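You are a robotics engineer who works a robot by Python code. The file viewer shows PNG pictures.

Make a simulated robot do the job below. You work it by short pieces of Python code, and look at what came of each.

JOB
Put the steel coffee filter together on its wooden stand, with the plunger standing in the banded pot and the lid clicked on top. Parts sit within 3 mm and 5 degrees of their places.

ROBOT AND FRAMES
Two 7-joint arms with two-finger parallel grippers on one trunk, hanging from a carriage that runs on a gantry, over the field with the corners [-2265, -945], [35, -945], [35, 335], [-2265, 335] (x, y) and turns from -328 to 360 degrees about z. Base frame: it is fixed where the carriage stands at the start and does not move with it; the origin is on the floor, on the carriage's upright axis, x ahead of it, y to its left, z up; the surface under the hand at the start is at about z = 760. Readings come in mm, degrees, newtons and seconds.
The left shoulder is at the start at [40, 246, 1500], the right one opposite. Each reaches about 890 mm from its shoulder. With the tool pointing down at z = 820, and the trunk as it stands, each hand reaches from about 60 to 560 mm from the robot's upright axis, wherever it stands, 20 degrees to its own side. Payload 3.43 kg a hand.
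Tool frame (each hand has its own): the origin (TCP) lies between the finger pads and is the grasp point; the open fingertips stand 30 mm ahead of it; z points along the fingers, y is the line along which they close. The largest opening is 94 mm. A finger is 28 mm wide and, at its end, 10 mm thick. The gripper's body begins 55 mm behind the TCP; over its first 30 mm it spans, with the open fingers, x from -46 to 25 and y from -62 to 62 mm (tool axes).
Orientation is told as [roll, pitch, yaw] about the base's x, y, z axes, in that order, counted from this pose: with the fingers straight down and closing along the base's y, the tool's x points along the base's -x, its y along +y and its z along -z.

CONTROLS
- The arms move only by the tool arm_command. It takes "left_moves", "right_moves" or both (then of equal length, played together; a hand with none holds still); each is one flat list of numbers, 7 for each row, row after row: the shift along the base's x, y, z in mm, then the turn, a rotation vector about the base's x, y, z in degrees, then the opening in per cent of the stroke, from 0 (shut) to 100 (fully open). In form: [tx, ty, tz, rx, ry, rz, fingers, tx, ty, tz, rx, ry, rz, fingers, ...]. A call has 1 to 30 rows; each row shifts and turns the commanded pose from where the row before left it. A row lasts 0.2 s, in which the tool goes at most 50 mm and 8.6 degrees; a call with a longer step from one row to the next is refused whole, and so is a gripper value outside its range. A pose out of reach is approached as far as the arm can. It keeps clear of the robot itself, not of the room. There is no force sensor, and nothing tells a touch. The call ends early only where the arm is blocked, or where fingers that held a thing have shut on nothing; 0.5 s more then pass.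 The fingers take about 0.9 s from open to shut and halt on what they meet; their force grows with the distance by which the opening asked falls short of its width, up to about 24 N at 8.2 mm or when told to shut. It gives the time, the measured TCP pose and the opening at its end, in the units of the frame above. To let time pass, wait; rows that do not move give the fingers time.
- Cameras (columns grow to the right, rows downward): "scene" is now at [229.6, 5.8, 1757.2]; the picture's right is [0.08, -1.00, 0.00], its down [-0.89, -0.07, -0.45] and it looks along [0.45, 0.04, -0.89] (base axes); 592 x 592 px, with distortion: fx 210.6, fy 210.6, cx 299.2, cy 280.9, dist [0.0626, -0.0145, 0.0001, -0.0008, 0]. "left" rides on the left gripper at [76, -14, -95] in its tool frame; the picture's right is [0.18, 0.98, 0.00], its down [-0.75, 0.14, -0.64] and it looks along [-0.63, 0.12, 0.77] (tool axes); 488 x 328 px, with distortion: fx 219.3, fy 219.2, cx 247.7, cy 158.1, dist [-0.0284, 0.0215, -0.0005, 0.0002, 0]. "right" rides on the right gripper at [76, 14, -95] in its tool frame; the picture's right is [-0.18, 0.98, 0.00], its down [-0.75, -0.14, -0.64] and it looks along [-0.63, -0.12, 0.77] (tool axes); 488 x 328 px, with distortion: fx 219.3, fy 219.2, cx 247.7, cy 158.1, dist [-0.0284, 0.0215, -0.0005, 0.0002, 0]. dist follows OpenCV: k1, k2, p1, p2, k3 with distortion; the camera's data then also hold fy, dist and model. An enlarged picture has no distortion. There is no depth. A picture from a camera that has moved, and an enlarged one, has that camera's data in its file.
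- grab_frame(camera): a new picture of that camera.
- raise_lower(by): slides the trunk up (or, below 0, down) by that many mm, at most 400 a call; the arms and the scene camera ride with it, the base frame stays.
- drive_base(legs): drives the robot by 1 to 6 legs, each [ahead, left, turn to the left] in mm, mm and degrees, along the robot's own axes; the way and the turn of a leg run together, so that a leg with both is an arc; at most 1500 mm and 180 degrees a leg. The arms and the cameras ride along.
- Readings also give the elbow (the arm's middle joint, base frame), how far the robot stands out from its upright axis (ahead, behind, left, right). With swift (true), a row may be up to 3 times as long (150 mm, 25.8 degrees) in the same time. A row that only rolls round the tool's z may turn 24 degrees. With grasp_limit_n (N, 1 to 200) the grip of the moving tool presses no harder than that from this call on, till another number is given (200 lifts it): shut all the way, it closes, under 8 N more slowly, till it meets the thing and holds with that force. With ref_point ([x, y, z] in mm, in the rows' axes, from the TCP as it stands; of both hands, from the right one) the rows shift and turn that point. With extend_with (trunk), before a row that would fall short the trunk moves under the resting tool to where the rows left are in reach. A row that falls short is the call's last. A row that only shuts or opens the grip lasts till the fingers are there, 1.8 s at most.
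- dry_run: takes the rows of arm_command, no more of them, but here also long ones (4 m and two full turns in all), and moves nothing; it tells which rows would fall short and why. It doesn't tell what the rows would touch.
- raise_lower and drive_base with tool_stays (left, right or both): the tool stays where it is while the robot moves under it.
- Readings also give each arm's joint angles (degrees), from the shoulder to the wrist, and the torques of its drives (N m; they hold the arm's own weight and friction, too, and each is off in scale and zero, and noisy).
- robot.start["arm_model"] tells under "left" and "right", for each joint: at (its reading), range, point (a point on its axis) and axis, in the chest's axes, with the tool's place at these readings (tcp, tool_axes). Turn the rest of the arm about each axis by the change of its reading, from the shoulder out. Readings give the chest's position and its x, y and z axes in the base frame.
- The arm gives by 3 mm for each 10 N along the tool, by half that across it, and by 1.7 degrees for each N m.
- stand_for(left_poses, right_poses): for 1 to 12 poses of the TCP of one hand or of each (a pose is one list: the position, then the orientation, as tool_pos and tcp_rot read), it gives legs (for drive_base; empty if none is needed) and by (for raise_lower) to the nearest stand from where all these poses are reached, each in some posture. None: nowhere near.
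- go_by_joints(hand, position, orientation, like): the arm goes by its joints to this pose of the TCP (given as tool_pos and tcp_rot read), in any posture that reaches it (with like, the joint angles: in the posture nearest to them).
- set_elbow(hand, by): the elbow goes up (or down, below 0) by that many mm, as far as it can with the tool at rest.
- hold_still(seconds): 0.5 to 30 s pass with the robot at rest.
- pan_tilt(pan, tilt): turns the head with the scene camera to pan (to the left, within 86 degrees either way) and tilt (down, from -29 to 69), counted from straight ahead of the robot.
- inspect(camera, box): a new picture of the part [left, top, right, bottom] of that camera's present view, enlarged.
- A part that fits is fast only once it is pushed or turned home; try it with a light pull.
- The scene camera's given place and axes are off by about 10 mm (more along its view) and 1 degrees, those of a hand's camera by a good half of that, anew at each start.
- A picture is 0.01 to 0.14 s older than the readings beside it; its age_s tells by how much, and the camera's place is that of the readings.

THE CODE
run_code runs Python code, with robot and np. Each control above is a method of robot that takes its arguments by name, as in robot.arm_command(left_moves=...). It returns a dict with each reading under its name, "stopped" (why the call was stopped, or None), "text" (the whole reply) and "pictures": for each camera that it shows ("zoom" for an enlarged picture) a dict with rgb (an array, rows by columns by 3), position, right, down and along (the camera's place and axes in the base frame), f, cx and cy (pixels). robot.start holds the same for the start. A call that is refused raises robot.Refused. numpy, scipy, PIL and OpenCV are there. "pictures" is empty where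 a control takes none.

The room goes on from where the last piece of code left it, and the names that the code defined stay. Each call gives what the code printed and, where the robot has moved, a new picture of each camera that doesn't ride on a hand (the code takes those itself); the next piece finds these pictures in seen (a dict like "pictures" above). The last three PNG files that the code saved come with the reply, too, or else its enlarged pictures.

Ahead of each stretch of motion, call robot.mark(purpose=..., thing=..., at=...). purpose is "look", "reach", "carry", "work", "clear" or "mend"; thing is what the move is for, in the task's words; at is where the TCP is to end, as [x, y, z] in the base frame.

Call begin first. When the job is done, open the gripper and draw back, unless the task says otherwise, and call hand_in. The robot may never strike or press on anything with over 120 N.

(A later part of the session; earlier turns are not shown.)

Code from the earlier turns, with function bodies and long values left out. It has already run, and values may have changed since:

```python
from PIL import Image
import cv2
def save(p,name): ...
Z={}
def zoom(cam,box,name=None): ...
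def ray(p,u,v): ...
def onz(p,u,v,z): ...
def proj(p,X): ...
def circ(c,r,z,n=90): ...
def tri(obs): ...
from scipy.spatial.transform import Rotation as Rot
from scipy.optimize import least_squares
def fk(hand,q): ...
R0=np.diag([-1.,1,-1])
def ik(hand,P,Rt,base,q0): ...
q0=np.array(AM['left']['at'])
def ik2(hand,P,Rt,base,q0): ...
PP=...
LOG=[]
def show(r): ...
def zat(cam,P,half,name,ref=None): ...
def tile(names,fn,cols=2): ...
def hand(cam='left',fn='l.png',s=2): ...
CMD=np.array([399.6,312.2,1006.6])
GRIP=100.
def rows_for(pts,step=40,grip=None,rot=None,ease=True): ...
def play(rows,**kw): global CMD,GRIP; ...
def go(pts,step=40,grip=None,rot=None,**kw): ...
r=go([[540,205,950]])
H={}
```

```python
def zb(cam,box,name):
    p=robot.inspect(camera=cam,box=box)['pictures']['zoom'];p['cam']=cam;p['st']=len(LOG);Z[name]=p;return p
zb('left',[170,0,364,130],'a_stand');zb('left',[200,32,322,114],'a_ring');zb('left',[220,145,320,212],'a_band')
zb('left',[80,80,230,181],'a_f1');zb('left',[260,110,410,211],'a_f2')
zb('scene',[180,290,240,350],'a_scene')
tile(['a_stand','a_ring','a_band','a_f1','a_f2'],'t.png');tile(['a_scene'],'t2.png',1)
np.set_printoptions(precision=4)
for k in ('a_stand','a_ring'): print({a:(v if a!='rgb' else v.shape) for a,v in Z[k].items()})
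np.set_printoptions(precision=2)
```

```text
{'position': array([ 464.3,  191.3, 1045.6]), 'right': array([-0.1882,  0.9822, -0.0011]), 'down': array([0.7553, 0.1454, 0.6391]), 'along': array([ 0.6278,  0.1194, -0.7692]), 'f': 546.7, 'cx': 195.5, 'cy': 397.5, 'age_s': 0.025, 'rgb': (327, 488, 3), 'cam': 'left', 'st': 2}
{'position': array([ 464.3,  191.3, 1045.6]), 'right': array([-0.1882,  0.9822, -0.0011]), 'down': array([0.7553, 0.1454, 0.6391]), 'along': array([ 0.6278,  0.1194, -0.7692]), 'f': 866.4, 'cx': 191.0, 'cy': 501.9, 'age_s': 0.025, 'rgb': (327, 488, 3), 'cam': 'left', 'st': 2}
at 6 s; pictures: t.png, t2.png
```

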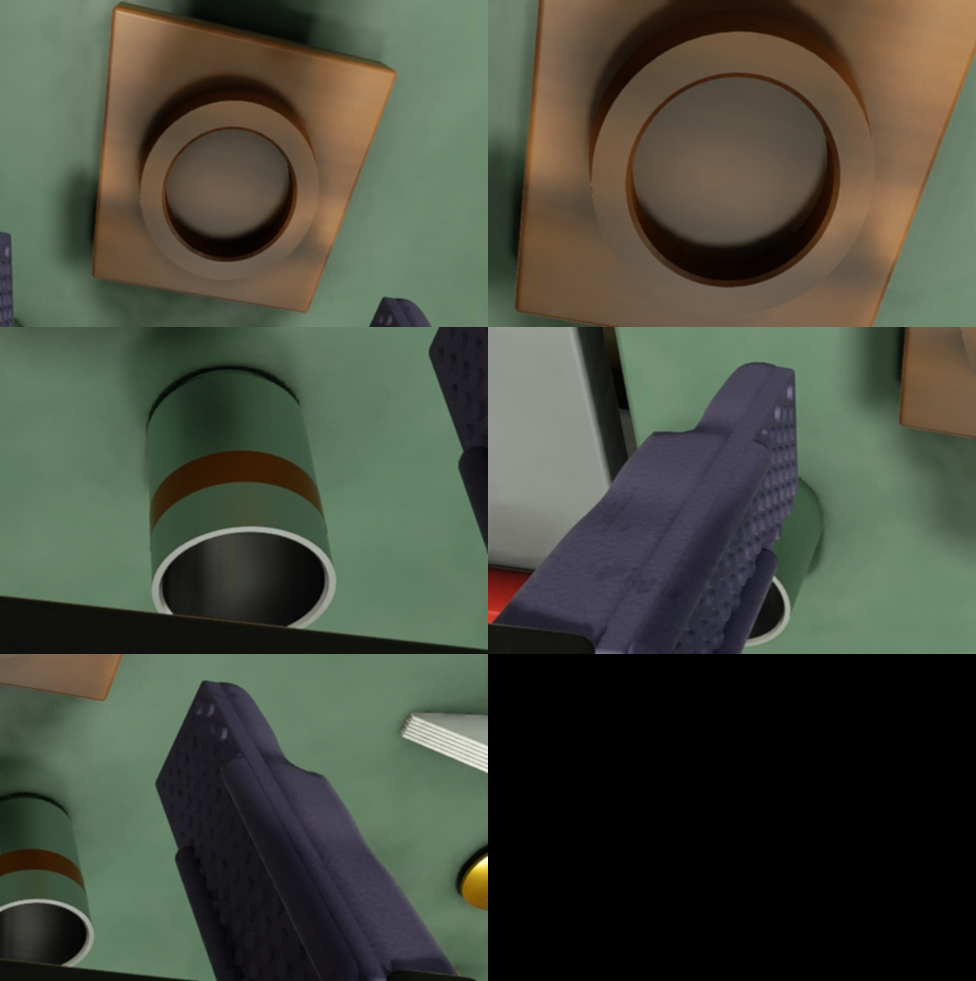

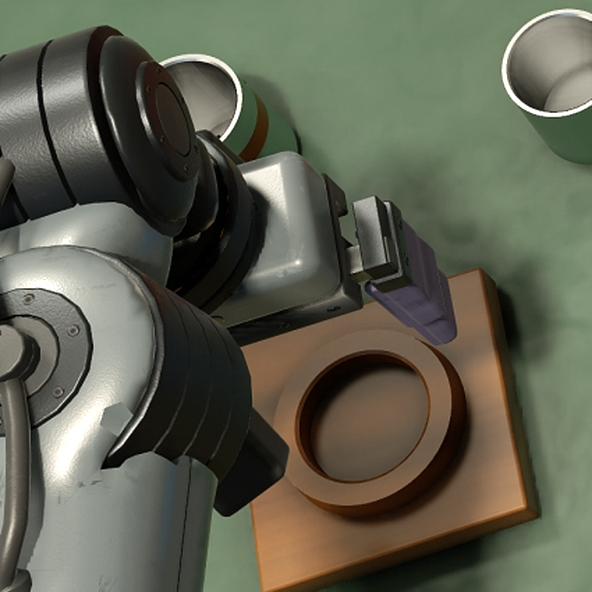

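```python
for base in [(35,50,1500,-55),(35,50,1440,-55),(35,75,1440,-65),(35,50,1300,-55),(35,30,1440,-50),(35,30,1280,-50)]:
    print(base)
    Rb=Rot.from_euler('z',base[3],degrees=True).as_matrix()
    for P in PP:
        if (P[0]>800)!=(base[2]<1350): continue
        q,e,el=ik2('left',P[:3],R0,base,q0);print('  ',P[:3],q.round(0),round(e,1),(Rb.T@(el-base[:3])).round(0))
```

```text
(35, 50, 1500, -55)
   [672, 98, 835] [  7.   6.  47.  62.   4. -71.   3.] 0.0 [ 104.  303. -329.]
   [672, 98, 900] [  5.   3.  46.  77.   9. -83.  -0.] 0.0 [  89.  287. -334.]
   [552, 224, 860] [ -6. -11.  67.  90.  -6. -77.  -6.] 0.0 [  15.  208. -337.]
   [705, 270, 840] [  5.  17.  67.  52.  -5. -69.  -8.] 0.0 [  80.  373. -313.]
   [705, 270, 960] [  4.  11.  68.  80.   5. -91. -18.] 0.0 [  76.  337. -326.]
   [552, 224, 960] [ -9. -12.  58. 107.  30. -93. -33.] 0.0 [   3.  203. -335.]
   [552, 224, 1040] [ -10.  -11.   60.  120.   14. -106.  -19.] 0.0 [  -6.  207. -335.]
(35, 50, 1440, -55)
   [672, 98, 835] [  5.   3.  46.  76.   9. -82.  -0.] 0.0 [  90.  288. -334.]
   [672, 98, 900] [  3.   3.  44.  88.  13. -93.  -2.] 0.0 [  78.  288. -336.]
   [552, 224, 860] [ -5. -13.  62. 100.  26. -86. -35.] 0.0 [  26.  195. -336.]
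   [705, 270, 840] [  5.  12.  69.  68.  -1. -81. -13.] 0.0 [  78.  347. -323.]
   [705, 270, 960] [   3.   11.   66.   89.    9. -101.  -21.] 0.0 [  71.  341. -325.]
   [552, 224, 960] [ -11.  -11.   58.  117.   19. -102.  -22.] 0.0 [ -11.  207. -334.]
   [552, 224, 1040] [  -5.  -11.   67.  128.    0. -115.  -13.] 2.3 [  24.  208. -338.]
(35, 75, 1440, -65)
   [672, 98, 835] [  2.   2.  58.  80.   9. -82.  -2.] 0.0 [  70.  282. -337.]
   [672, 98, 900] [  0.   2.  55.  92.  15. -93.  -5.] 0.0 [  59.  281. -338.]
   [552, 224, 860] [  0. -13.  74. 100.  49. -85. -58.] 0.0 [  49.  197. -336.]
   [705, 270, 840] [  1.  11.  81.  71.  -1. -82. -15.] 0.0 [  53.  341. -327.]
   [705, 270, 960] [  -0.   10.   78.   91.   11. -101.  -24.] 0.0 [  46.  335. -328.]
   [552, 224, 960] [ -15.  -12.   63.  118.   38. -103.  -35.] 0.0 [ -35.  205. -329.]
   [552, 224, 1040] [  -2.  -14.   81.  129.    0. -115.  -16.] 1.3 [  32.  195. -336.]
(35, 50, 1300, -55)
   [892, 197, 835] [ 32.  41.  46.  31.   2. -82.  -5.] 0.0 [ 188.  485. -192.]
   [892, 197, 900] [ 30.  39.  47.  47.   5. -94.  -8.] 0.0 [ 184.  476. -205.]
   [852, 287, 805] [ 20.  38.  60.  40.   0. -83. -13.] 0.0 [ 138.  478. -229.]
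(35, 30, 1440, -50)
   [672, 98, 835] [  6.   4.  41.  74.   8. -82.  -0.] 0.0 [ 101.  291. -332.]
   [672, 98, 900] [  4.   4.  39.  86.  12. -92.  -2.] 0.0 [  89.  290. -334.]
   [552, 224, 860] [ -6. -12.  61. 100.   6. -86. -17.] 0.0 [  19.  203. -337.]
   [705, 270, 840] [  7.  14.  63.  65.  -1. -80. -13.] 0.0 [  91.  353. -319.]
   [705, 270, 960] [   5.   12.   61.   87.    8. -100.  -20.] 0.0 [  85.  346. -322.]
   [552, 224, 960] [ -10.   -9.   55.  116.   15. -103.  -20.] 0.0 [  -4.  216. -336.]
   [552, 224, 1040] [  -5.   -9.   62.  126.    0. -115.  -12.] 3.0 [  25.  218. -339.]
(35, 30, 1280, -50)
   [892, 197, 835] [ 39.  40.  39.  30.   2. -83.  -5.] 0.0 [ 213.  478. -179.]
   [892, 197, 900] [ 36.  38.  40.  45.   4. -95.  -7.] 0.0 [ 209.  471. -191.]
   [852, 287, 805] [ 25.  38.  53.  40.   0. -85. -13.] 0.0 [ 162.  476. -220.]
at 6 s; pictures: none, as the robot has not moved
```

```python
cur=np.array([1.4,30.4,1499.0]);hc=-23.1
def test(base,pts):
    Rd=Rot.from_euler('z',hc-base[3],degrees=True).as_matrix()
    prev=CMD.copy();rows=[];first=True
    for P in pts:
        Q=Rd@(np.array(P,float)-base[:3])+cur
        rows+=[*map(float,Q-prev),0,0,float(hc-base[3]) if first else 0,100];prev=Q;first=False
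    return robot.dry_run(left_moves=rows)['text']
seq=[[540,205,950],[672,98,900],[672,98,835],[672,98,900],[552,224,900],[552,224,850],[552,224,920],[705,270,920],[705,270,840],[705,270,960],[552,224,960],[552,224,1050]]
for base in [(35,75,1499,-65),(35,50,1499,-55),(35,200,1499,-60),(35,250,1499,-60),(35,-30,1499,-60),(35,0,1499,-55)]:
    print(base,test(base,seq))
    for z in (1340,1310,1280,1250):
        t=test((base[0],base[1],z,base[3]),[[750,200,900],[895,197,900],[895,197,830],[895,197,900],[855,287,900],[855,287,800]]);print('    ',z,t[:100].replace('\n',' '))
```

```text
(35, 75, 1499, -65) left hand would fall short: row 12 (row 12: the arm would meet the robot's body; short by 32.0 mm and 0.0 degrees; another posture of the arm reaches the last pose; with extend_with the robot looks for a place from which the rows are in reach)
     1340 left hand would fall short: row 1, 2 (row 1: the arm would meet the robot's body; short by 114.0 mm 
     1310 left hand would fall short: row 1, 2 (row 1: the arm would meet the robot's body; short by 191.0 mm 
     1280 left hand would fall short: row 1, 2, 3, 4, 5, 6 (row 1: the arm would meet the robot's body; short 
     1250 left hand would fall short: row 1, 2, 3, 4, 5, 6 (row 1: the arm would meet the robot's body; short 
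(35, 50, 1499, -55) left hand would fall short: row 12 (row 12: the arm would meet the robot's body; short by 38.0 mm and 0.0 degrees; another posture of the arm reaches the last pose; with extend_with the robot looks for a place from which the rows are in reach)
     1340 left hand would fall short: row 3 (row 3: the arm is stretched; short by 20.0 mm and 0.0 degrees; an
     1310 left hand would fall short: row 1, 2 (row 1: the arm would meet the robot's body; short by 132.0 mm 
     1280 left hand would fall short: row 1, 2, 3 (row 1: the arm would meet the robot's body; short by 186.0 
     1250 left hand would fall short: row 1, 2, 3, 4, 5, 6 (row 1: the arm would meet the robot's body; short 
(35, 200, 1499, -60) every row is in reach
     1340 left hand would fall short: row 3 (row 3: the arm is stretched; short by 12.0 mm and 0.0 degrees; an
     1310 every row is in reach
     1280 left hand would fall short: row 1 (row 1: the arm would meet the robot's body; short by 33.0 mm and 
     1250 left hand would fall short: row 1, 2 (row 1: the arm would meet the robot's body; short by 127.0 mm 
(35, 250, 1499, -60) every row is in reach
     1340 left hand would fall short: row 3 (row 3: the arm is stretched; short by 35.0 mm and 0.0 degrees; an
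     1310 every row is in reach
     1280 every row is in reach
     1250 left hand would fall short: row 1 (row 1: the arm would meet the robot's body; short by 50.0 mm and 
(35, -30, 1499, -60) every row is in reach
     1340 left hand would fall short: row 3, 6 (row 3: the arm is stretched; short by 32.0 mm and 0.0 degrees;
     1310 left hand would fall short: row 1, 2, 3, 6 (row 1: the arm would meet the robot's body; short by 252
     1280 left hand would fall short: row 1, 2, 3, 4, 5, 6 (row 1: the arm would meet the robot's body; short 
     1250 left hand would fall short: row 1, 2, 3, 4, 5, 6 (row 1: the arm would meet the robot's body; short 
(35, 0, 1499, -55) left hand would fall short: row 12 (row 12: the arm would meet the robot's body; short by 22.0 mm and 0.0 degrees; another posture of the arm reaches the last pose; with extend_with the robot looks for a place from which the rows are in reach)
     1340 left hand would fall short: row 1, 3, 6 (row 1: the arm would meet the robot's body; short by 84.0 m
     1310 left hand would fall short: row 1, 2 (row 1: the arm would meet the robot's body; short by 175.0 mm 
     1280 left hand would fall short: row 1, 2, 3 (row 1: the arm would meet the robot's body; short by 217.0 
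     1250 left hand would fall short: row 1, 2, 3, 4, 5, 6 (row 1: the arm would meet the robot's body; short
at 6 s; pictures: scene
```

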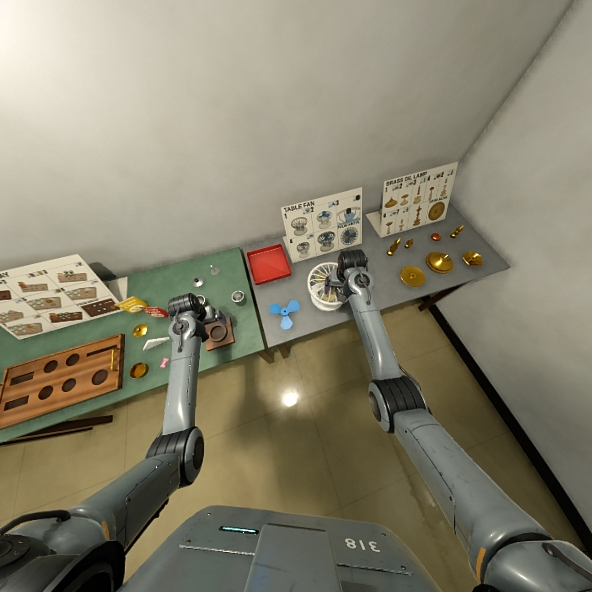

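```python
r=robot.drive_base(legs=[[-103.6,166.7,-37]],tool_stays="left")
print(r['text']);LOG.append(r)
zb('left',[170,0,364,130],'b_stand');zb('left',[200,32,322,114],'b_ring');zb('left',[220,145,320,212],'b_band')
zat('scene',[552,224,790],22,'s2_stand');zat('scene',[672,98,810],20,'s2_plain');zat('scene',[705,270,810],20,'s2_band');zat('scene',[872,242,790],22,'s2_lidpl')
tile(['s2_stand','s2_plain','s2_band','s2_lidpl'],'t.png')
```

```text
clock: 11.4
left_tool_pos: [540.4, 209.4, 949.8]
left_tcp_rot: [-0.3, 0.1, 0.3]
left_finger_gap: 94.1
left_joint angles: [-13.9, -9.2, 33.0, 107.6, 20.2, -90.9, 5.8]
left_joint torques: [3.73, 3.02, 0.43, 9.55, 0.03, 0.01, 0.04]
left_elbow: [205.4, 342.5, 1166.3]
right_tool_pos: [219.4, -337.6, 1030.4]
right_tcp_rot: [0.0, 0.0, -59.8]
right_finger_gap: 94.1
right_joint angles: [27.7, -6.2, -11.8, 67.2, 1.2, -95.5, 12.1]
right_joint torques: [18.57, -3.16, -0.67, 8.28, 0.26, -0.08, -0.05]
right_elbow: [-28.8, -72.5, 1216.7]
trunk travel left (down, up): [-653.0, 128.0]
robot x, y, heading: [35.5, 219.1, -59.6]
stands out: [623.0, 94.0, 485.0, 309.0]
chest position: [33.6, 221.7, 1499.8]
chest axes: [[0.5022, -0.8648, 0.0001], [0.8648, 0.5022, 0.0001], [-0.0001, 0.0001, 1.0]]
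head pan, tilt: [4.8, 63.1]
at 11 s; pictures: scene, t.png
```

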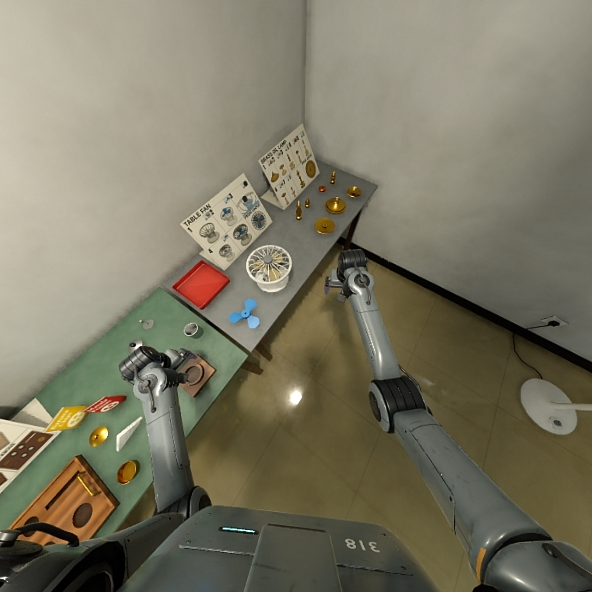

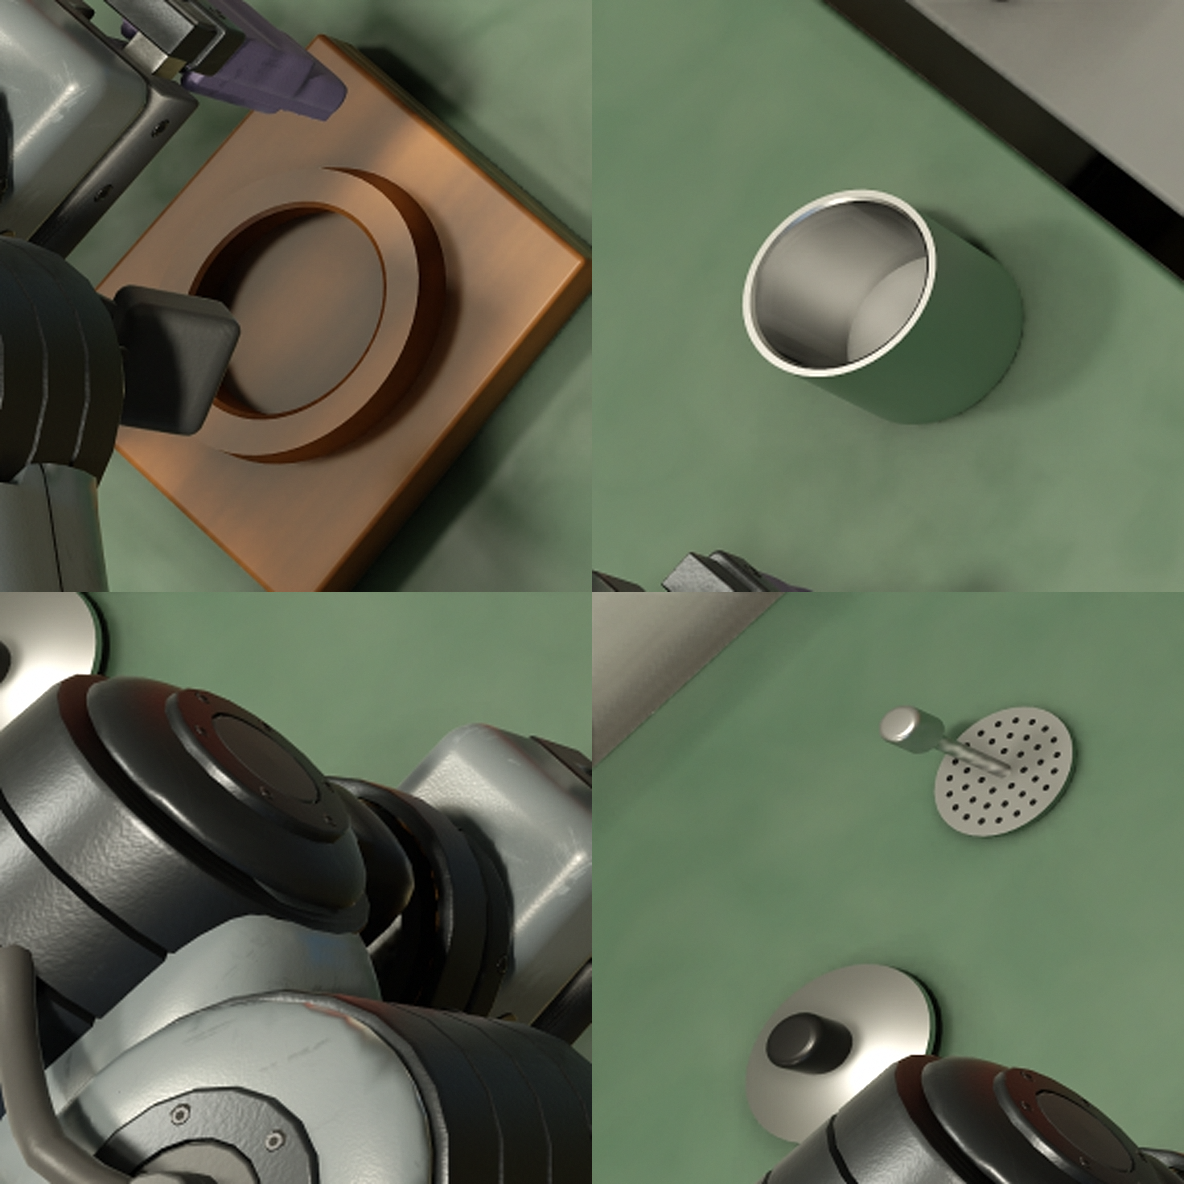

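```python
def fkb(r):
    p,Rm,_=fk('left',r['left_joint angles']);A=np.array(r['chest axes']).T
    Rb=A@Rm;return np.array(r['chest position'])+A@p,Rot.from_matrix(Rb@R0.T).as_euler('xyz',degrees=True)
print(fkb(robot.start),robot.start['left_tool_pos'],robot.start['left_tcp_rot'])
for r in LOG: print(fkb(r),r['left_tool_pos'],r['left_tcp_rot'])
print(Z['b_ring']['position'])
CMD=np.array([540.4,208.5,950.])
r=go([[672,98,895]])
H['c']=hand()
```

```text
(array([ 400.02,  311.5 , 1006.24]), array([-0.01,  0.06, -0.08])) [399.8, 312.4, 1006.8] [0.0, -0.1, 0.0]
(array([ 398.93,  312.46, 1005.89]), array([-0.09,  0.03,  0.3 ])) [398.9, 313.4, 1005.9] [-0.1, 0.1, 0.2]
(array([540.91, 205.44, 950.45]), array([-0.05, -0.06,  0.33])) [540.8, 206.7, 950.4] [0.0, 0.2, 0.2]
(array([539.58, 208.23, 951.13]), array([-0.31, -0.01,  0.26])) [540.4, 209.4, 949.8] [-0.3, 0.1, 0.3]
[ 464.8  195.5 1044.8]
stopped None | t 13.1 pos [670.8, 99.3, 894.5] rot [-0.2, 0.2, 0.2] gap 94.1
  q [13.2, 4.4, 32.0, 66.8, 18.0, -79.8, 10.2] tq [11.52, 5.88, 0.1, 9.64, 0.03, 0.12, -0.02] chest [33.5, 221.9, 1499.9] base [35.6, 219.1, -59.6]
  cmd [672.  98. 895.]
   ["left joints allow a turn about the tool's z of: [350.0, -280.0]"]
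at 13 s; pictures: scene, l.png
```

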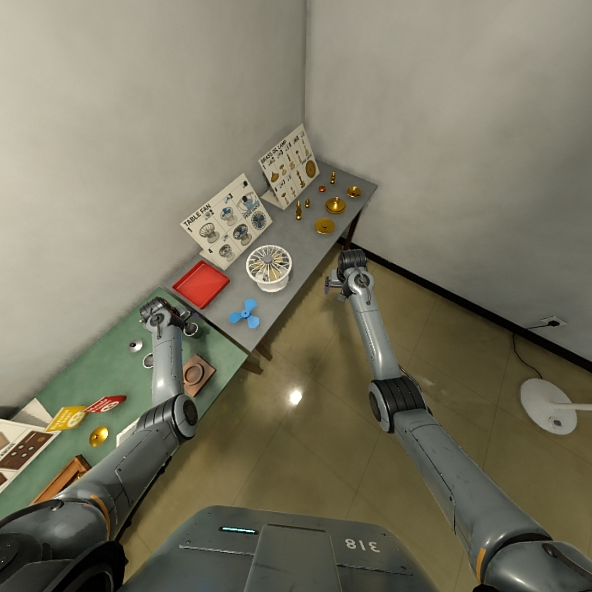

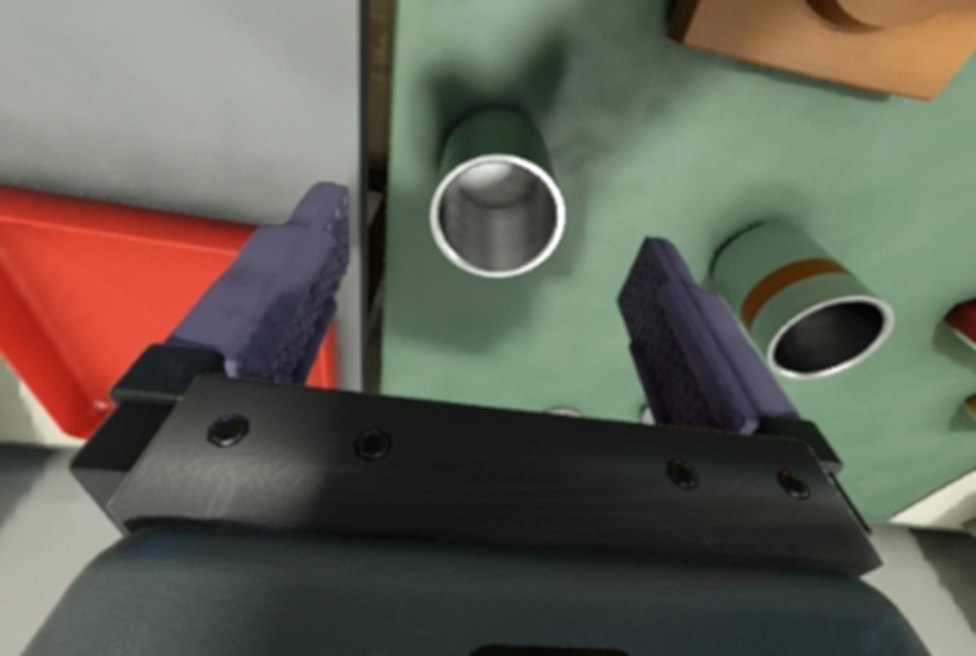

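```python
zb('left',[178,48,322,144],'c_plain');zb('left',[330,102,474,198],'c_band');zb('left',[328,0,488,107],'c_stand')
zat('scene',[552,224,790],22,'s3_stand');zat('scene',[672,98,840],22,'s3_plain');zat('scene',[852,287,780],18,'s3_lid')
from scipy.ndimage import map_coordinates,gaussian_filter
from scipy.optimize import minimize
def feat(p,kind):
    a=p['rgb'].astype(float)
    g={'min':a.min(2),'gray':a.mean(2),'b':a[...,2],'r':a[...,0],'rg':a[...,0]-a[...,1],'bn':200*a[...,2]/(a[...,0]+10)}[kind]
    return gaussian_filter(g,0.7)
def edge(p,c,r,z,pol,kind='min',search=12,arc=(0,360),win=1.0,fixr=False,thr=0.3,n=120):
    """pol=+1: brighter outside"""
    g=feat(p,kind);Hh,W=g.shape
    a=np.radians(np.linspace(arc[0],arc[1],n,endpoint=False));cs=np.stack([np.cos(a),np.sin(a),0*a],1)
    def samp(c,r):
        uv=proj(p,np.r_[c[0],c[1],z]+r*cs);return map_coordinates(g,[uv[:,1],uv[:,0]],order=1,mode='nearest'),uv
    def score(x,d=0.7): return np.clip(pol*(samp(x,x[2]+d)[0]-samp(x,x[2]-d)[0]),-80,80).mean()
    best=(-1e9,None);st=1.0 if search>3 else 0.5
    for rr in ([r] if fixr else (r-0.8,r,r+0.8)):
        for dx in np.arange(-search,search+.01,st):
            for dy in np.arange(-search,search+.01,st):
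                x=(c[0]+dx,c[1]+dy,rr);s=score(x)
                if s>best[0]: best=(s,x)
    x=np.array(best[1])
    for it in range(3):
        w=win if it==0 else win*0.7
        ds=np.linspace(-w,w,41);prof=np.array([pol*(samp(x,x[2]+d+0.15)[0]-samp(x,x[2]+d-0.15)[0]) for d in ds])
        k=prof.argmax(0);m=prof.max(0);P=np.r_[x[0],x[1],z]+(x[2]+ds[k])[:,None]*cs;uv=proj(p,P)
        ok=(m>thr*np.percentile(m,75))&(k>0)&(k<40)&(uv[:,0]>1)&(uv[:,0]<W-2)&(uv[:,1]>1)&(uv[:,1]<Hh-2)
        if fixr:
            s=least_squares(lambda y:np.hypot(P[ok,0]-y[0],P[ok,1]-y[1])-r,x[:2],loss='cauchy',f_scale=0.1);x=np.r_[s.x,r]
        else:
            s=least_squares(lambda y:np.hypot(P[ok,0]-y[0],P[ok,1]-y[1])-y[2],x,loss='cauchy',f_scale=0.1);x=s.x
    res=np.hypot(P[:,0]-x[0],P[:,1]-x[1])-x[2];ok&=np.abs(res)<0.3
    return x,uv[ok],res[ok].std()
E={}
def add(name,obj,c,r,z,pol,**kw):
    x,uv,sd=edge(Z[name],c,r,z,pol,**kw);E[(name,obj)]=uv;print(name,obj,x,len(uv),round(sd,3));return x
for n in ('plain','s1_plain','s2_plain','r_plain','c_plain'): add(n,'plain',(672,98),27.6,847,-1,search=20 if 's' in n else 10)
for n in ('band','s1_band','a_band','b_band','c_band'): add(n,'band',(700,267),27.6,855,-1,search=20)
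for n in ('stand','s1_stand','s3_stand','a_ring','b_ring'): add(n,'ringin',(552,224),30.5,793,1,kind='b',search=20 if 's' in n else 10)
def draw(name,extra=()):
    im=Z[name]['rgb'].copy()
    for (n,o),uv in E.items():
        if n==name:
            for u,v in uv: cv2.circle(im,(int(round(u)),int(round(v))),1,(255,0,0),-1)
    return im
tile([cv2.resize(draw(n),None,fx=.66,fy=.66,interpolation=cv2.INTER_AREA) for n in dict.fromkeys(k[0] for k in E)],'t.png',4)
tile(['c_plain','c_band','c_stand','s3_plain'],'t2.png')
```

```text
plain plain [670.78  98.1   27.38] 120 0.082
s1_plain plain [668.67  97.66  27.36] 120 0.077
s2_plain plain [666.79 101.56  27.3 ] 120 0.083
r_plain plain [674.09  97.2   26.79] 120 0.107
c_plain plain [667.44  97.52  24.  ] 120 0.062
band band [698.47 266.86  27.46] 120 0.091
s1_band band [696.55 266.48  27.46] 120 0.089
a_band band [683.67 263.5   25.15] 81 0.115
b_band band [685.47 264.49  25.19] 82 0.109
c_band band [691.63 245.14  23.97] 105 0.115
stand ringin [551.63 224.73  30.72] 120 0.091
s1_stand ringin [550.05 226.22  30.76] 120 0.08
s3_stand ringin [549.97 228.03  30.78] 120 0.07
a_ring ringin [550.77 223.33  31.07] 120 0.09
b_ring ringin [552.49 224.01  31.06] 120 0.079
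at 13 s; pictures: t.png, t2.png
```

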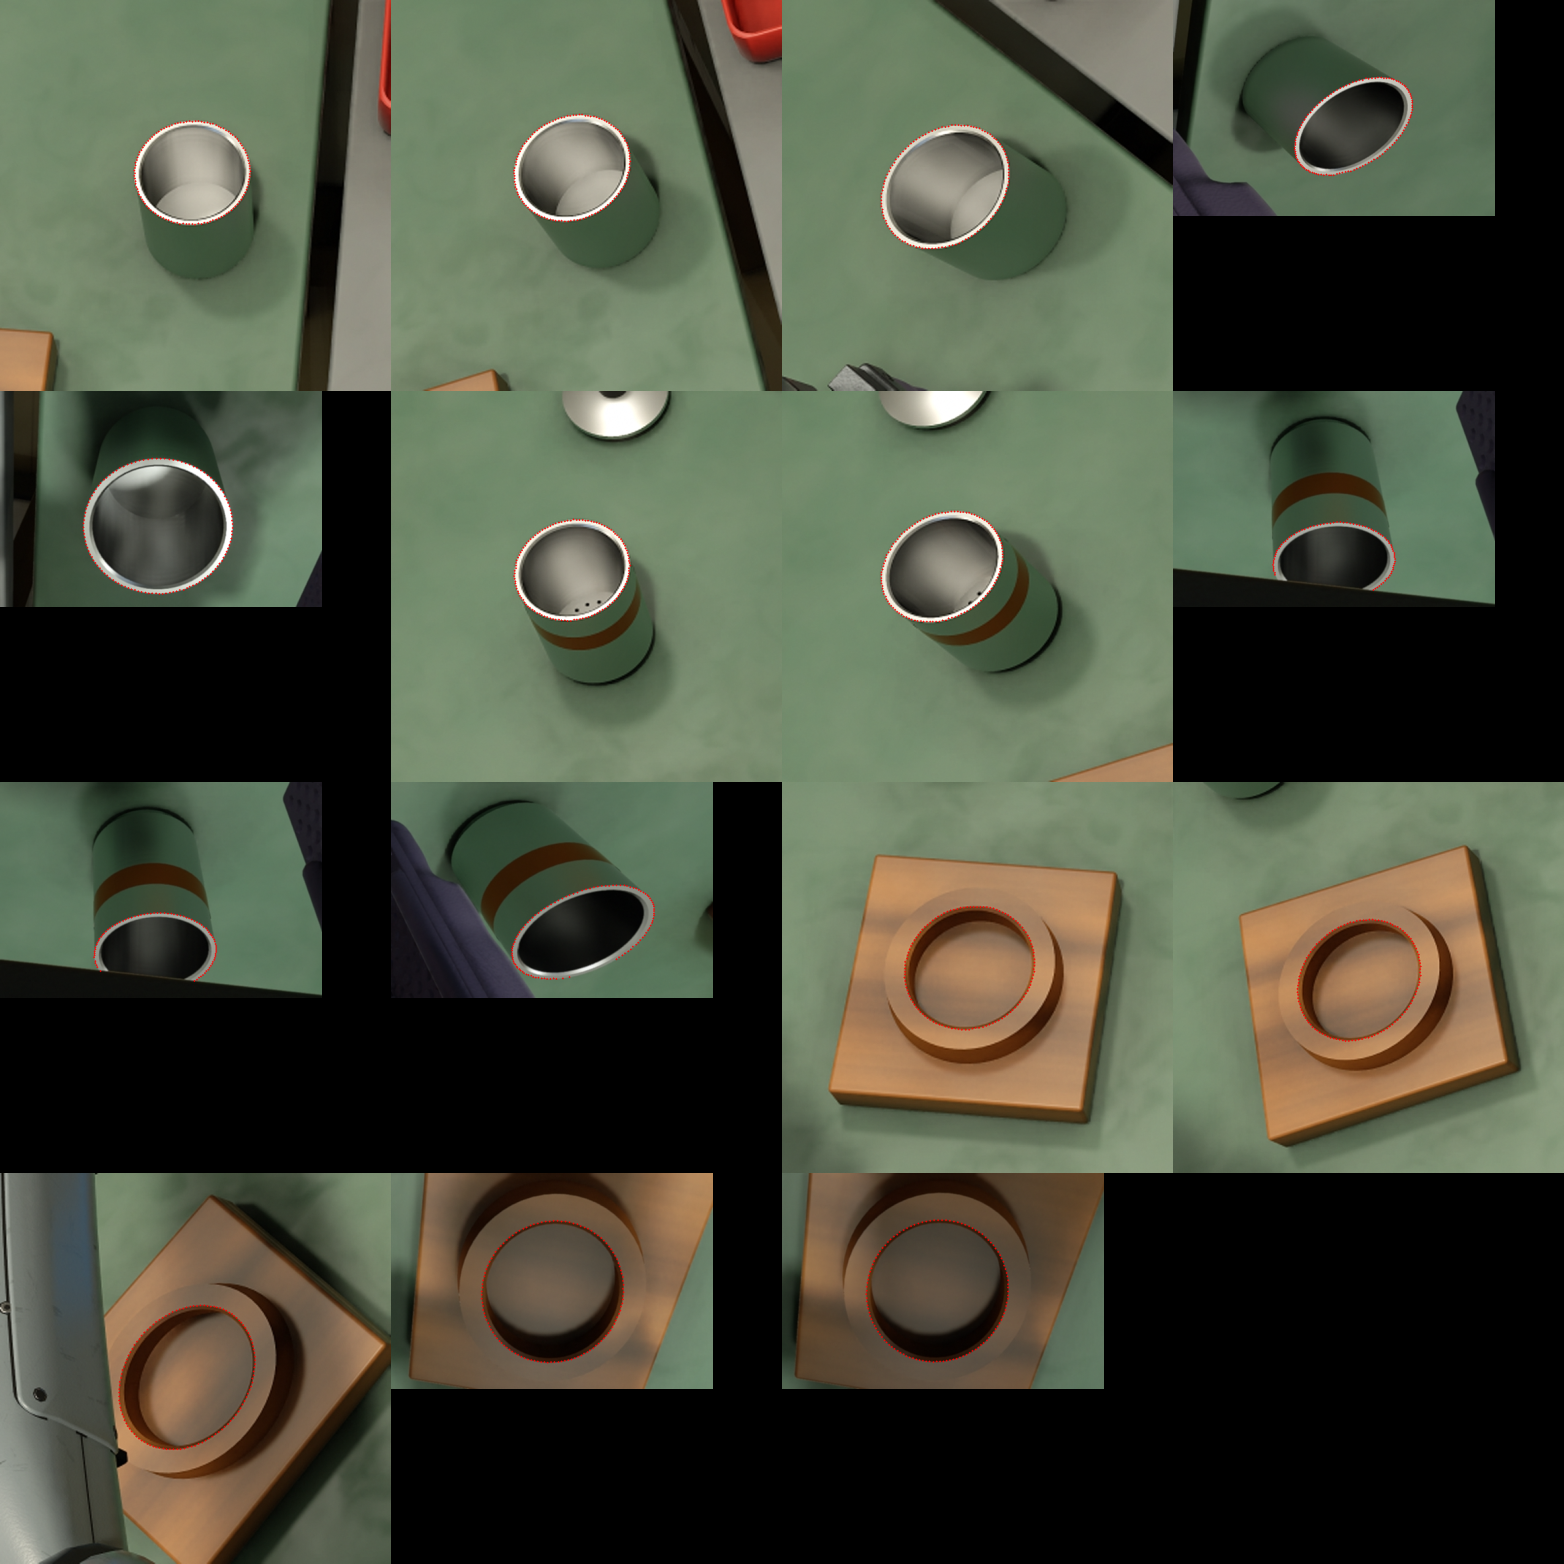

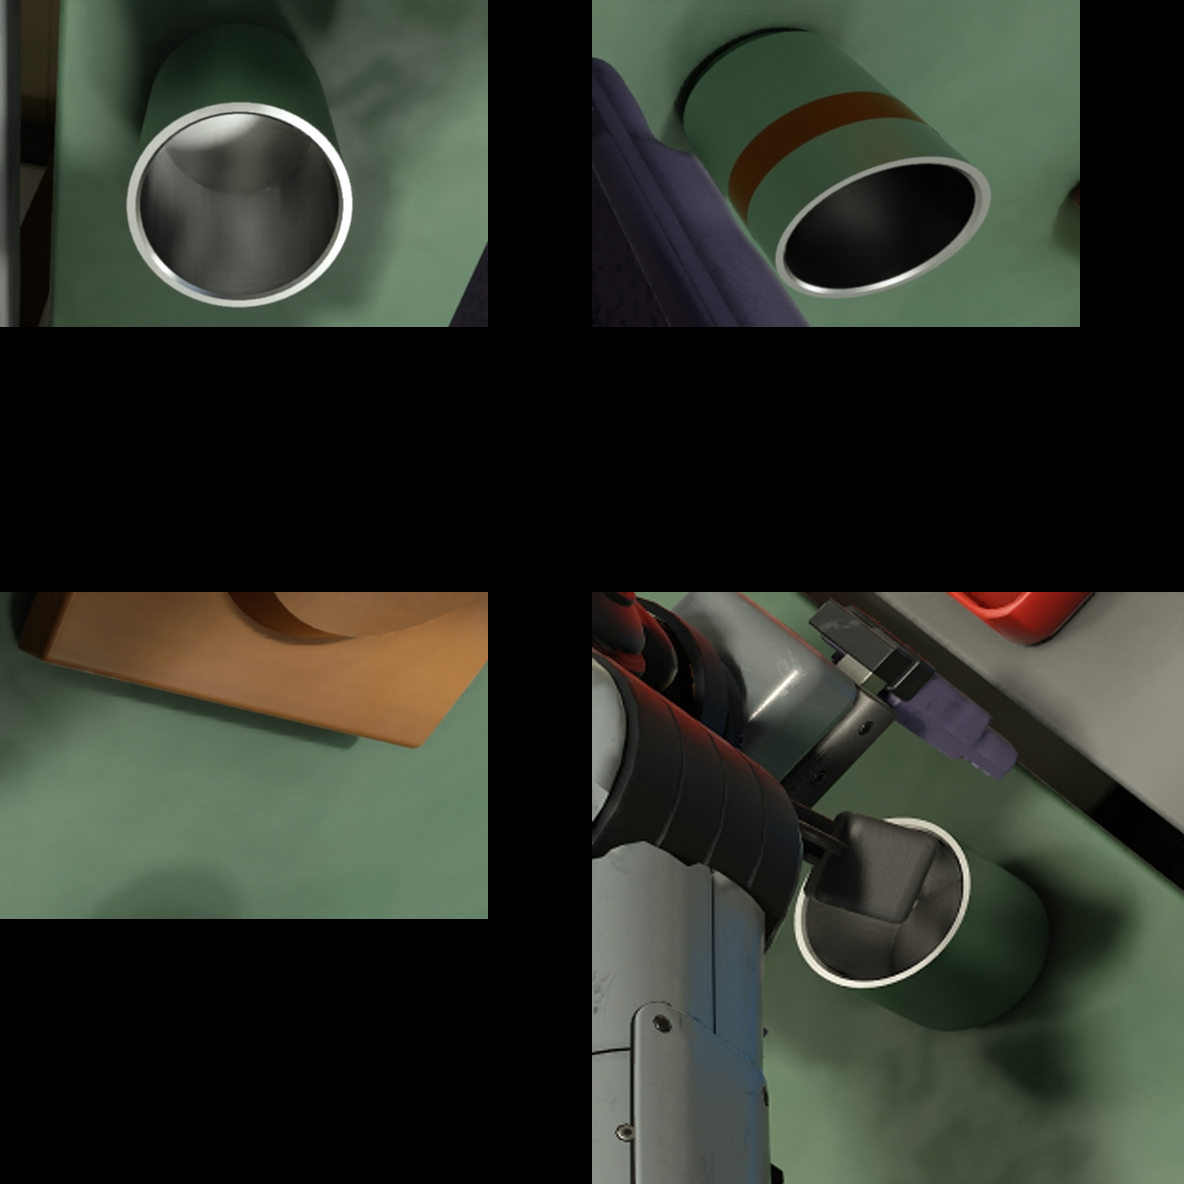

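```python
zb('left',[110,82,214,152],'c_f1');zb('left',[265,108,369,178],'c_f2')
def big(name,s=2,grid=50,im=None):
    im=cv2.resize(Z[name]['rgb'] if im is None else im,None,fx=s,fy=s,interpolation=cv2.INTER_CUBIC);return im
tile([big('c_f1')],'t.png',1);tile([big('c_f2')],'t2.png',1)
# camera in tool frame by the readings
for nm,r in (('l_stand',robot.start),('a_ring',LOG[1]),('b_ring',LOG[2]),('c_f1',LOG[3])):
    p=Z[nm];Rt=Rot.from_euler('xyz',r['left_tcp_rot'],degrees=True).as_matrix()@R0
    pf,ef=fkb(r);Rf=Rot.from_euler('xyz',ef,degrees=True).as_matrix()@R0
    print(Rt.T@(p['position']-r['left_tool_pos']),Rf.T@(p['position']-pf),1000*Rf.T@p['right'],1000*Rf.T@p['along'],1000*Rt.T@p['along'])
```

```text
[ 76.64 -14.5  -94.33] [ 77.09 -13.72 -94.69] [187.84 982.23   1.69] [-631.76  119.39  765.88] [-629.86  118.4   767.6 ]
[ 76.89 -15.13 -94.93] [ 76.59 -13.78 -95.22] [182.56 983.26   0.07] [-627.62  116.44  769.8 ] [-630.89  117.21  767.  ]
[ 75.84 -14.   -94.8 ] [ 74.82 -12.89 -93.61] [181.94 983.34  -1.23] [-632.04  117.87  765.94] [-633.54  117.3   764.79]
[ 77.39 -16.06 -95.37] [ 76.71 -14.82 -94.05] [183.41 983.02   0.07] [-631.44  117.76  766.41] [-633.18  118.27  764.89]
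at 13 s; pictures: t.png, t2.png
```

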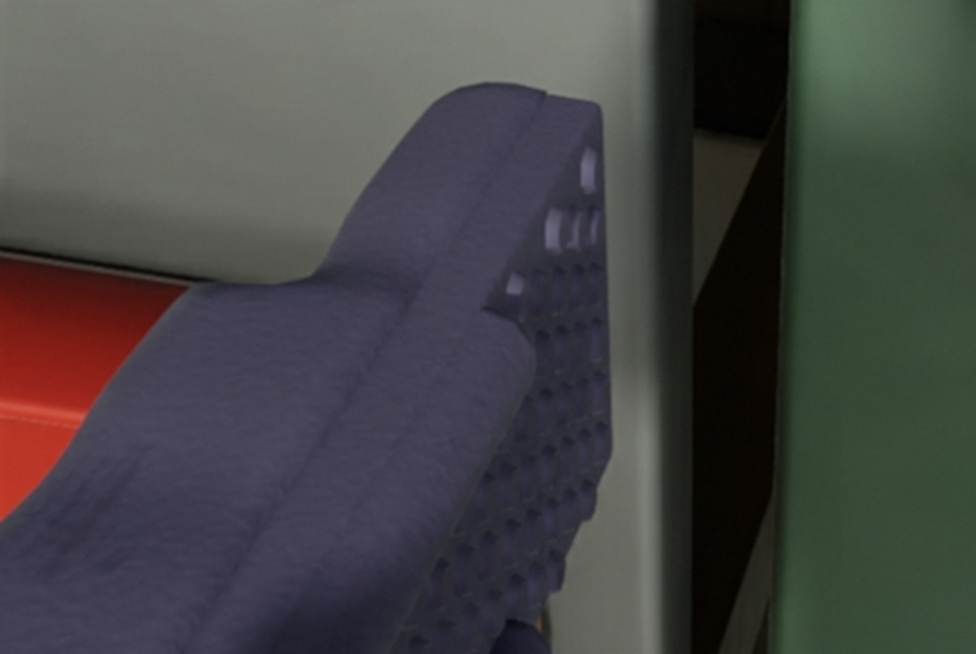

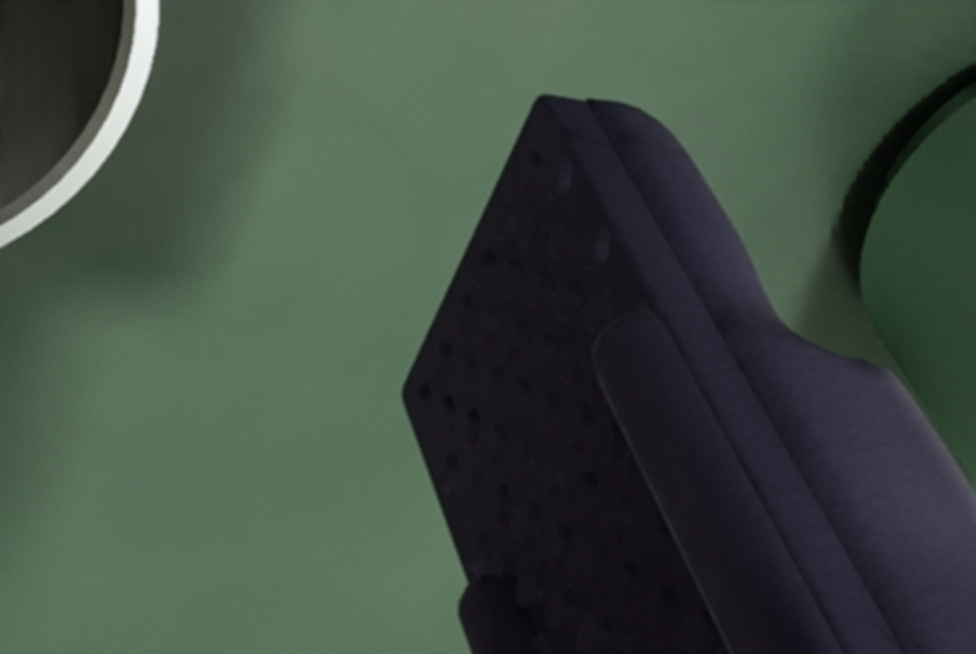

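```python
Rn=np.array([[0.1835,0.983,0.0],[0,0,0],[-0.631,0.1178,0.7668]]);Rn[0]/=np.linalg.norm(Rn[0]);Rn[2]-=Rn[0]*(Rn[0]@Rn[2]);Rn[2]/=np.linalg.norm(Rn[2]);Rn[1]=np.cross(Rn[2],Rn[0]);Rn=Rn.T
tn=np.array([76.3,-14.2,-94.7])
def camR(p): return Rot.from_matrix(np.stack([p['right'],p['down'],p['along']],1)).as_matrix()
def reading(st): return robot.start if st==0 else LOG[st-1]
_tp={}
def toolpose(st,p):
    if st in _tp: return _tp[st]
    r=reading(st);pf,ef=fkb(r);Rc=camR(p)@Rn.T;ec=Rot.from_matrix(Rc@R0.T).as_euler('xyz',degrees=True)
    e=0.5*ef+0.3*np.array(r['left_tcp_rot'])+0.2*ec;Rt=Rot.from_euler('xyz',e,degrees=True).as_matrix()@R0
    _tp[st]=((pf+np.array(r['left_tool_pos'])+p['position']-Rt@tn)/3,Rt);return _tp[st]
PTS={ # (picture, point): pixel
('stand','c1'):(71,468),('stand','c2'):(142,110.5),('stand','c3'):(505,137),('stand','c4'):(457,497),('stand','b4'):(466,516),('stand','b1'):(88,488),
('s1_stand','c1'):(145,541),('s1_stand','c2'):(101,202),('s1_stand','c3'):(444,96),('s1_stand','c4'):(506,423),('s1_stand','b4'):(526,436),('s1_stand','b1'):(173,552),
('a_stand','c1'):(396,72),('a_stand','c2'):(306,312),('a_stand','c3'):(93,275),('a_stand','c4'):(113,10),
('l_stand','c1'):(333,68),('l_stand','c2'):(314,207),('l_stand','c4'):(136,37),
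('c_stand','c2'):(418,156),('c_stand','c3'):(46,66)}
TP={('c_f1',(1,-1)):(300.5,50.5),('c_f1',(-1,-1)):(306,227),('c_f2',(1,1)):(270,46.5),('c_f2',(-1,1)):(200,196.5)}
PAR={'plain':([672,98,832],[50]*3),'band':([704,268,840],[50]*3),'ringin':([552,224,793],[50]*3),'R':([27.5],[5]),'Rring':([30.7],[5]),
'c1':([491,284],[50]*2),'c2':([610,284],[50]*2),'c3':([610,163],[50]*2),'c4':([491,163],[50]*2),'ztop':([780],[50]),'ztab':([760],[5]),
'fing':([14,47,30],[1,0.5,0.7]),'cam_left':([0]*6,[3.5]*3+[0.4]*3),'cam_right':([0]*6,[3.5]*3+[0.4]*3),'cam_scene':([0]*6,[7,7,12]+[0.7]*3),
'f_left':([0],[0.003]),'f_right':([0],[0.003]),'f_scene':([0],[0.003])}
CIRC={'plain':lambda V:(V['plain'],V['R'][0]),'band':lambda V:(V['band'],V['R'][0]),'ringin':lambda V:(V['ringin'],V['Rring'][0])}
def rv(v): return Rot.from_rotvec(np.radians(v)).as_matrix()
def stkey(p):
    if p['cam']=='scene':
        r=reading(p['st']);return 'st_scene_%d_%d'%(round(r['chest position'][1]/20),round(r['chest position'][2]/10))+'_%d'%p['st']
    return 'st_%s_%d'%(p['cam'],p['st'])
def toolV(p,V):
    s=V.get(stkey(p),np.zeros(6));t,Rt=toolpose(p['st'],p);return t+s[:3],rv(s[3:])@Rt
def corr(p,V):
    c=V['cam_'+p['cam']];s=V.get(stkey(p),np.zeros(6))
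    if p['cam']=='left':
        t,Rt=toolV(p,V);o=t+Rt@(tn+c[:3]);Rc=Rt@Rn@rv(c[3:])
    else:
        Rc0=p.setdefault('R',camR(p));o=p['position']+s[:3]+Rc0@c[:3];Rc=rv(s[3:])@Rc0@rv(c[3:])
    q=dict(p);q.update(position=o,right=Rc[:,0],down=Rc[:,1],along=Rc[:,2],f=p['f']*(1+V['f_'+p['cam']][0]));return q
def cres(q,uv,c,r,nrm=None):
    D=q['along']+((uv[:,0]-q['cx'])/q['f'])[:,None]*q['right']+((uv[:,1]-q['cy'])/q['f'])[:,None]*q['down']
    nrm=np.array([0,0,1.]) if nrm is None else nrm
    P=q['position']+D*(((c-q['position'])@nrm)/(D@nrm))[:,None];return np.linalg.norm(P-c,axis=1)-r
V={};EXTRA=[]
def solve(showk=None):
    global V
    for n in set(k[0] for k in list(E)+list(PTS)):
        p=Z[n];k=stkey(p)
        if k not in PAR: PAR[k]=([0]*6,[0.45]*3+[0.08]*3) if p['cam']=='left' else ([0]*6,[0.7]*3+[0.14]*3)
    keys=list(PAR);idx=np.cumsum([0]+[len(PAR[k][0]) for k in keys]);x0=np.concatenate([PAR[k][0] for k in keys]).astype(float);sg=np.concatenate([PAR[k][1] for k in keys])
    xi=np.concatenate([V.get(k,PAR[k][0]) for k in keys]).astype(float)
    def un(x): return {k:x[idx[i]:idx[i+1]] for i,k in enumerate(keys)}
    def f(x,rep=False):
        W=un(x);out=[(x-x0)/sg];Q={}
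        def cq(n):
            if n not in Q: Q[n]=corr(Z[n],W)
            return Q[n]
        for (n,o),uv in E.items():
            cc=CIRC[o](W);e=cres(cq(n),uv[::3],*cc);sd=0.35 if Z[n]['cam']=='scene' else 0.2
            out.append(e/sd)
            if rep and np.sqrt((e**2).mean())>0.2: print('  res',n,o,e.mean().round(2),e.std().round(2))
        for (n,o),uv in PTS.items():
            X=np.r_[W['c'+o[1]],W['ztop' if o[0]=='c' else 'ztab']] if len(o)==2 else PT3[o](W);q=cq(n)
            e=(proj(q,X)[0]-uv)*((X-q['position'])@q['along'])/q['f'];out.append(e/0.5)
            if rep and np.abs(e).max()>0.8: print('  res',n,o,e)
        for (n,s),uv in TP.items():
            q=cq(n);t,Rt=toolV(Z[n],W);X=t+Rt@(W['fing']*[s[0],s[1],1]);e=(proj(q,X)[0]-uv)*((X-q['position'])@q['along'])/q['f'];out.append(e/0.2)
            if rep and np.abs(e).max()>0.3: print('  res',n,s,e)
        for g in EXTRA: out.append(np.atleast_1d(g(W)))
        return np.concatenate(out)
    s=least_squares(f,xi,x_scale=np.minimum(sg,2),method='lm' );V=un(s.x);C=un(np.sqrt(np.diag(np.linalg.inv(s.jac.T@s.jac))));f(s.x,True)
    for k in keys:
        if (showk is None and not k.startswith('st_')) or (showk and k in showk): print(k,V[k] if not k.startswith('f_') else V[k]*100,'+-',C[k])
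solve()
for k in V:
    if k.startswith('st_'): print(k,V[k])
print(toolV(Z['c_plain'],V)[0],CMD)
```

```text
res l_stand c1 [-1.15  0.28]
plain [682.1  101.42 824.97] +- [0.88 0.4  1.39]
band [710.11 272.81 836.05] +- [0.93 0.49 1.37]
ringin [551.43 224.79 799.23] +- [0.77 0.38 1.45]
R [27.98] +- [0.07]
Rring [30.48] +- [0.09]
c1 [492.04 284.27] +- [0.79 0.52]
c2 [610.68 283.58] +- [0.86 0.53]
c3 [610.03 165.44] +- [0.83 0.43]
c4 [492.3  164.99] +- [0.76 0.42]
ztop [782.59] +- [1.43]
ztab [758.89] +- [1.65]
fing [13.6  47.34 29.77] +- [0.16 0.41 0.68]
cam_left [-1.39 -0.51 -1.27 -0.14  0.29  0.33] +- [0.73 0.3  1.23 0.09 0.09 0.08]
cam_right [-2.94 -3.73  4.59  0.03 -0.38 -0.19] +- [1.44 1.77 1.89 0.2  0.27 0.31]
cam_scene [ 0.06  2.5   4.65  0.14 -0.08  0.34] +- [2.23 2.62 3.44 0.15 0.14 0.13]
f_left [0.16] +- [0.]
f_right [0.06] +- [0.]
f_scene [-0.03] +- [0.]
st_left_4 [ 0.43 -0.05  0.44  0.03 -0.07  0.03]
st_scene_2_150_1 [ 0.05 -0.01 -0.15 -0.   -0.01  0.01]
st_scene_0_150_0 [ 0.02  0.05  0.08 -0.   -0.01 -0.03]
st_scene_11_150_3 [-0.17  0.    0.16  0.01  0.    0.01]
st_scene_11_150_4 [ 0.08  0.05 -0.11  0.01 -0.    0.  ]
st_left_3 [-0.16  0.4  -0.1   0.06  0.01 -0.05]
st_left_2 [-0.22  0.19 -0.19  0.02  0.05 -0.03]
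st_left_0 [-0.03 -0.53 -0.04 -0.06  0.02 -0.  ]
st_right_0 [-0.02 -0.12 -0.24 -0.05  0.01 -0.01]
[670.77  98.25 895.72] [672.  98. 895.]
at 13 s; pictures: none, as the robot has not moved
```

```python
def eul(Rt): return Rot.from_matrix(Rt@R0.T).as_euler('xyz',degrees=True)
t,Rt=toolV(Z['c_plain'],V);print(eul(Rt),fkb(LOG[-1]))
CMD=t.copy()
r=go([[681,101,865],[682.1,101.4,845],[682.1,101.4,817]],step=25,grip=80,rot=-eul(Rt))
zb('left',[140,60,364,210],'d_plain')
q=corr(Z['d_plain'],V);x,uv,sd=edge(q,V['plain'],28,V['plain'][2],-1,search=4);t,Rt=toolV(Z['d_plain'],V);print(x,len(uv),sd,t,eul(Rt));E[('d_plain','plain')]=uv
if np.linalg.norm(x[:2]-t[:2])<2:
    r=play([[0,0,0,0,0,0,0]])
    zb('left',[140,60,364,210],'e_plain');tile([draw('d_plain'),'e_plain'],'t.png')
```

```text
[-0.14  0.03  0.23] (array([670.34,  98.12, 896.02]), array([-0.15,  0.07,  0.19]))
stopped None | t 14.5 pos [682.0, 102.6, 815.9] rot [-0.2, 0.1, 0.3] gap 75.1
  q [21.6, 9.2, 36.9, 39.8, 12.3, -62.0, 11.7] tq [13.38, 7.32, -0.34, 8.42, -0.07, 0.17, 0.08] chest [33.5, 221.8, 1499.8] base [35.6, 219.1, -59.6]
  cmd [682.1 101.4 817. ]
   ["left joints allow a turn about the tool's z of: [360.0, -270.0]"]
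[681.26 102.39  27.79] 78 0.06808335001200344 [682.09 102.88 816.25] [-0.12  0.13  0.25]
stopped None | t 15.7 pos [683.0, 102.2, 817.1] rot [-0.2, 0.0, 0.3] gap 56.1
  q [21.6, 9.1, 36.9, 40.1, 12.4, -62.2, 11.7] tq [12.76, 7.16, -0.4, 8.18, 0.04, 0.02, 0.06] chest [33.6, 221.8, 1499.8] base [35.6, 219.1, -59.6]
  cmd [682.1 101.4 817. ]
   ["left joints allow a turn about the tool's z of: [360.0, -270.0]"]
at 16 s; pictures: scene, t.png
```

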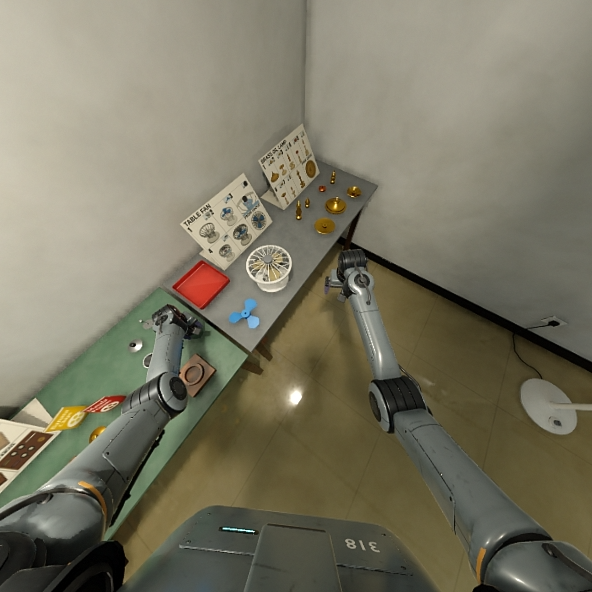

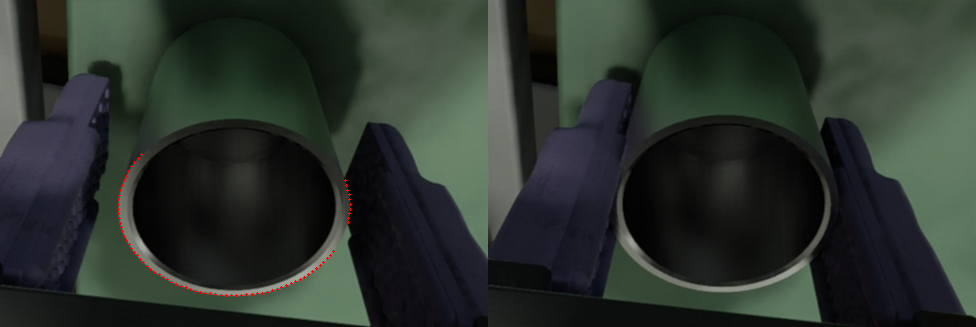

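```python
robot.mark(purpose="carry",thing="plain lower pot",at=[551.4,224.8,841])
CMD=np.array([682.5,102.4,816.8])
r=go([[681,104,848],[655,128,876],[570,207,878],[552,224.8,866]],step=35)
H['f']=hand()
zb('left',[140,60,364,210],'f_plain');zb('left',[170,40,334,150],'f_ring')
zat('scene',[552,224,810],22,'s4_stand')
tile(['f_plain','f_ring','s4_stand'],'t.png')
```

```text
stopped None | t 17.8 pos [551.7, 223.8, 867.9] rot [-0.3, 0.0, 0.4] gap 56.1
  q [-7.5, -11.3, 42.9, 91.2, 13.8, -77.6, 2.7] tq [4.38, 3.57, -0.41, 9.25, 0.08, -0.04, 0.05] chest [33.5, 221.8, 1499.9] base [35.6, 219.1, -59.6]
  cmd [552.  224.8 866. ]
   ["left joints allow a turn about the tool's z of: [320.0, -30.0]"]
at 18 s; pictures: scene, l.png, t.png
```

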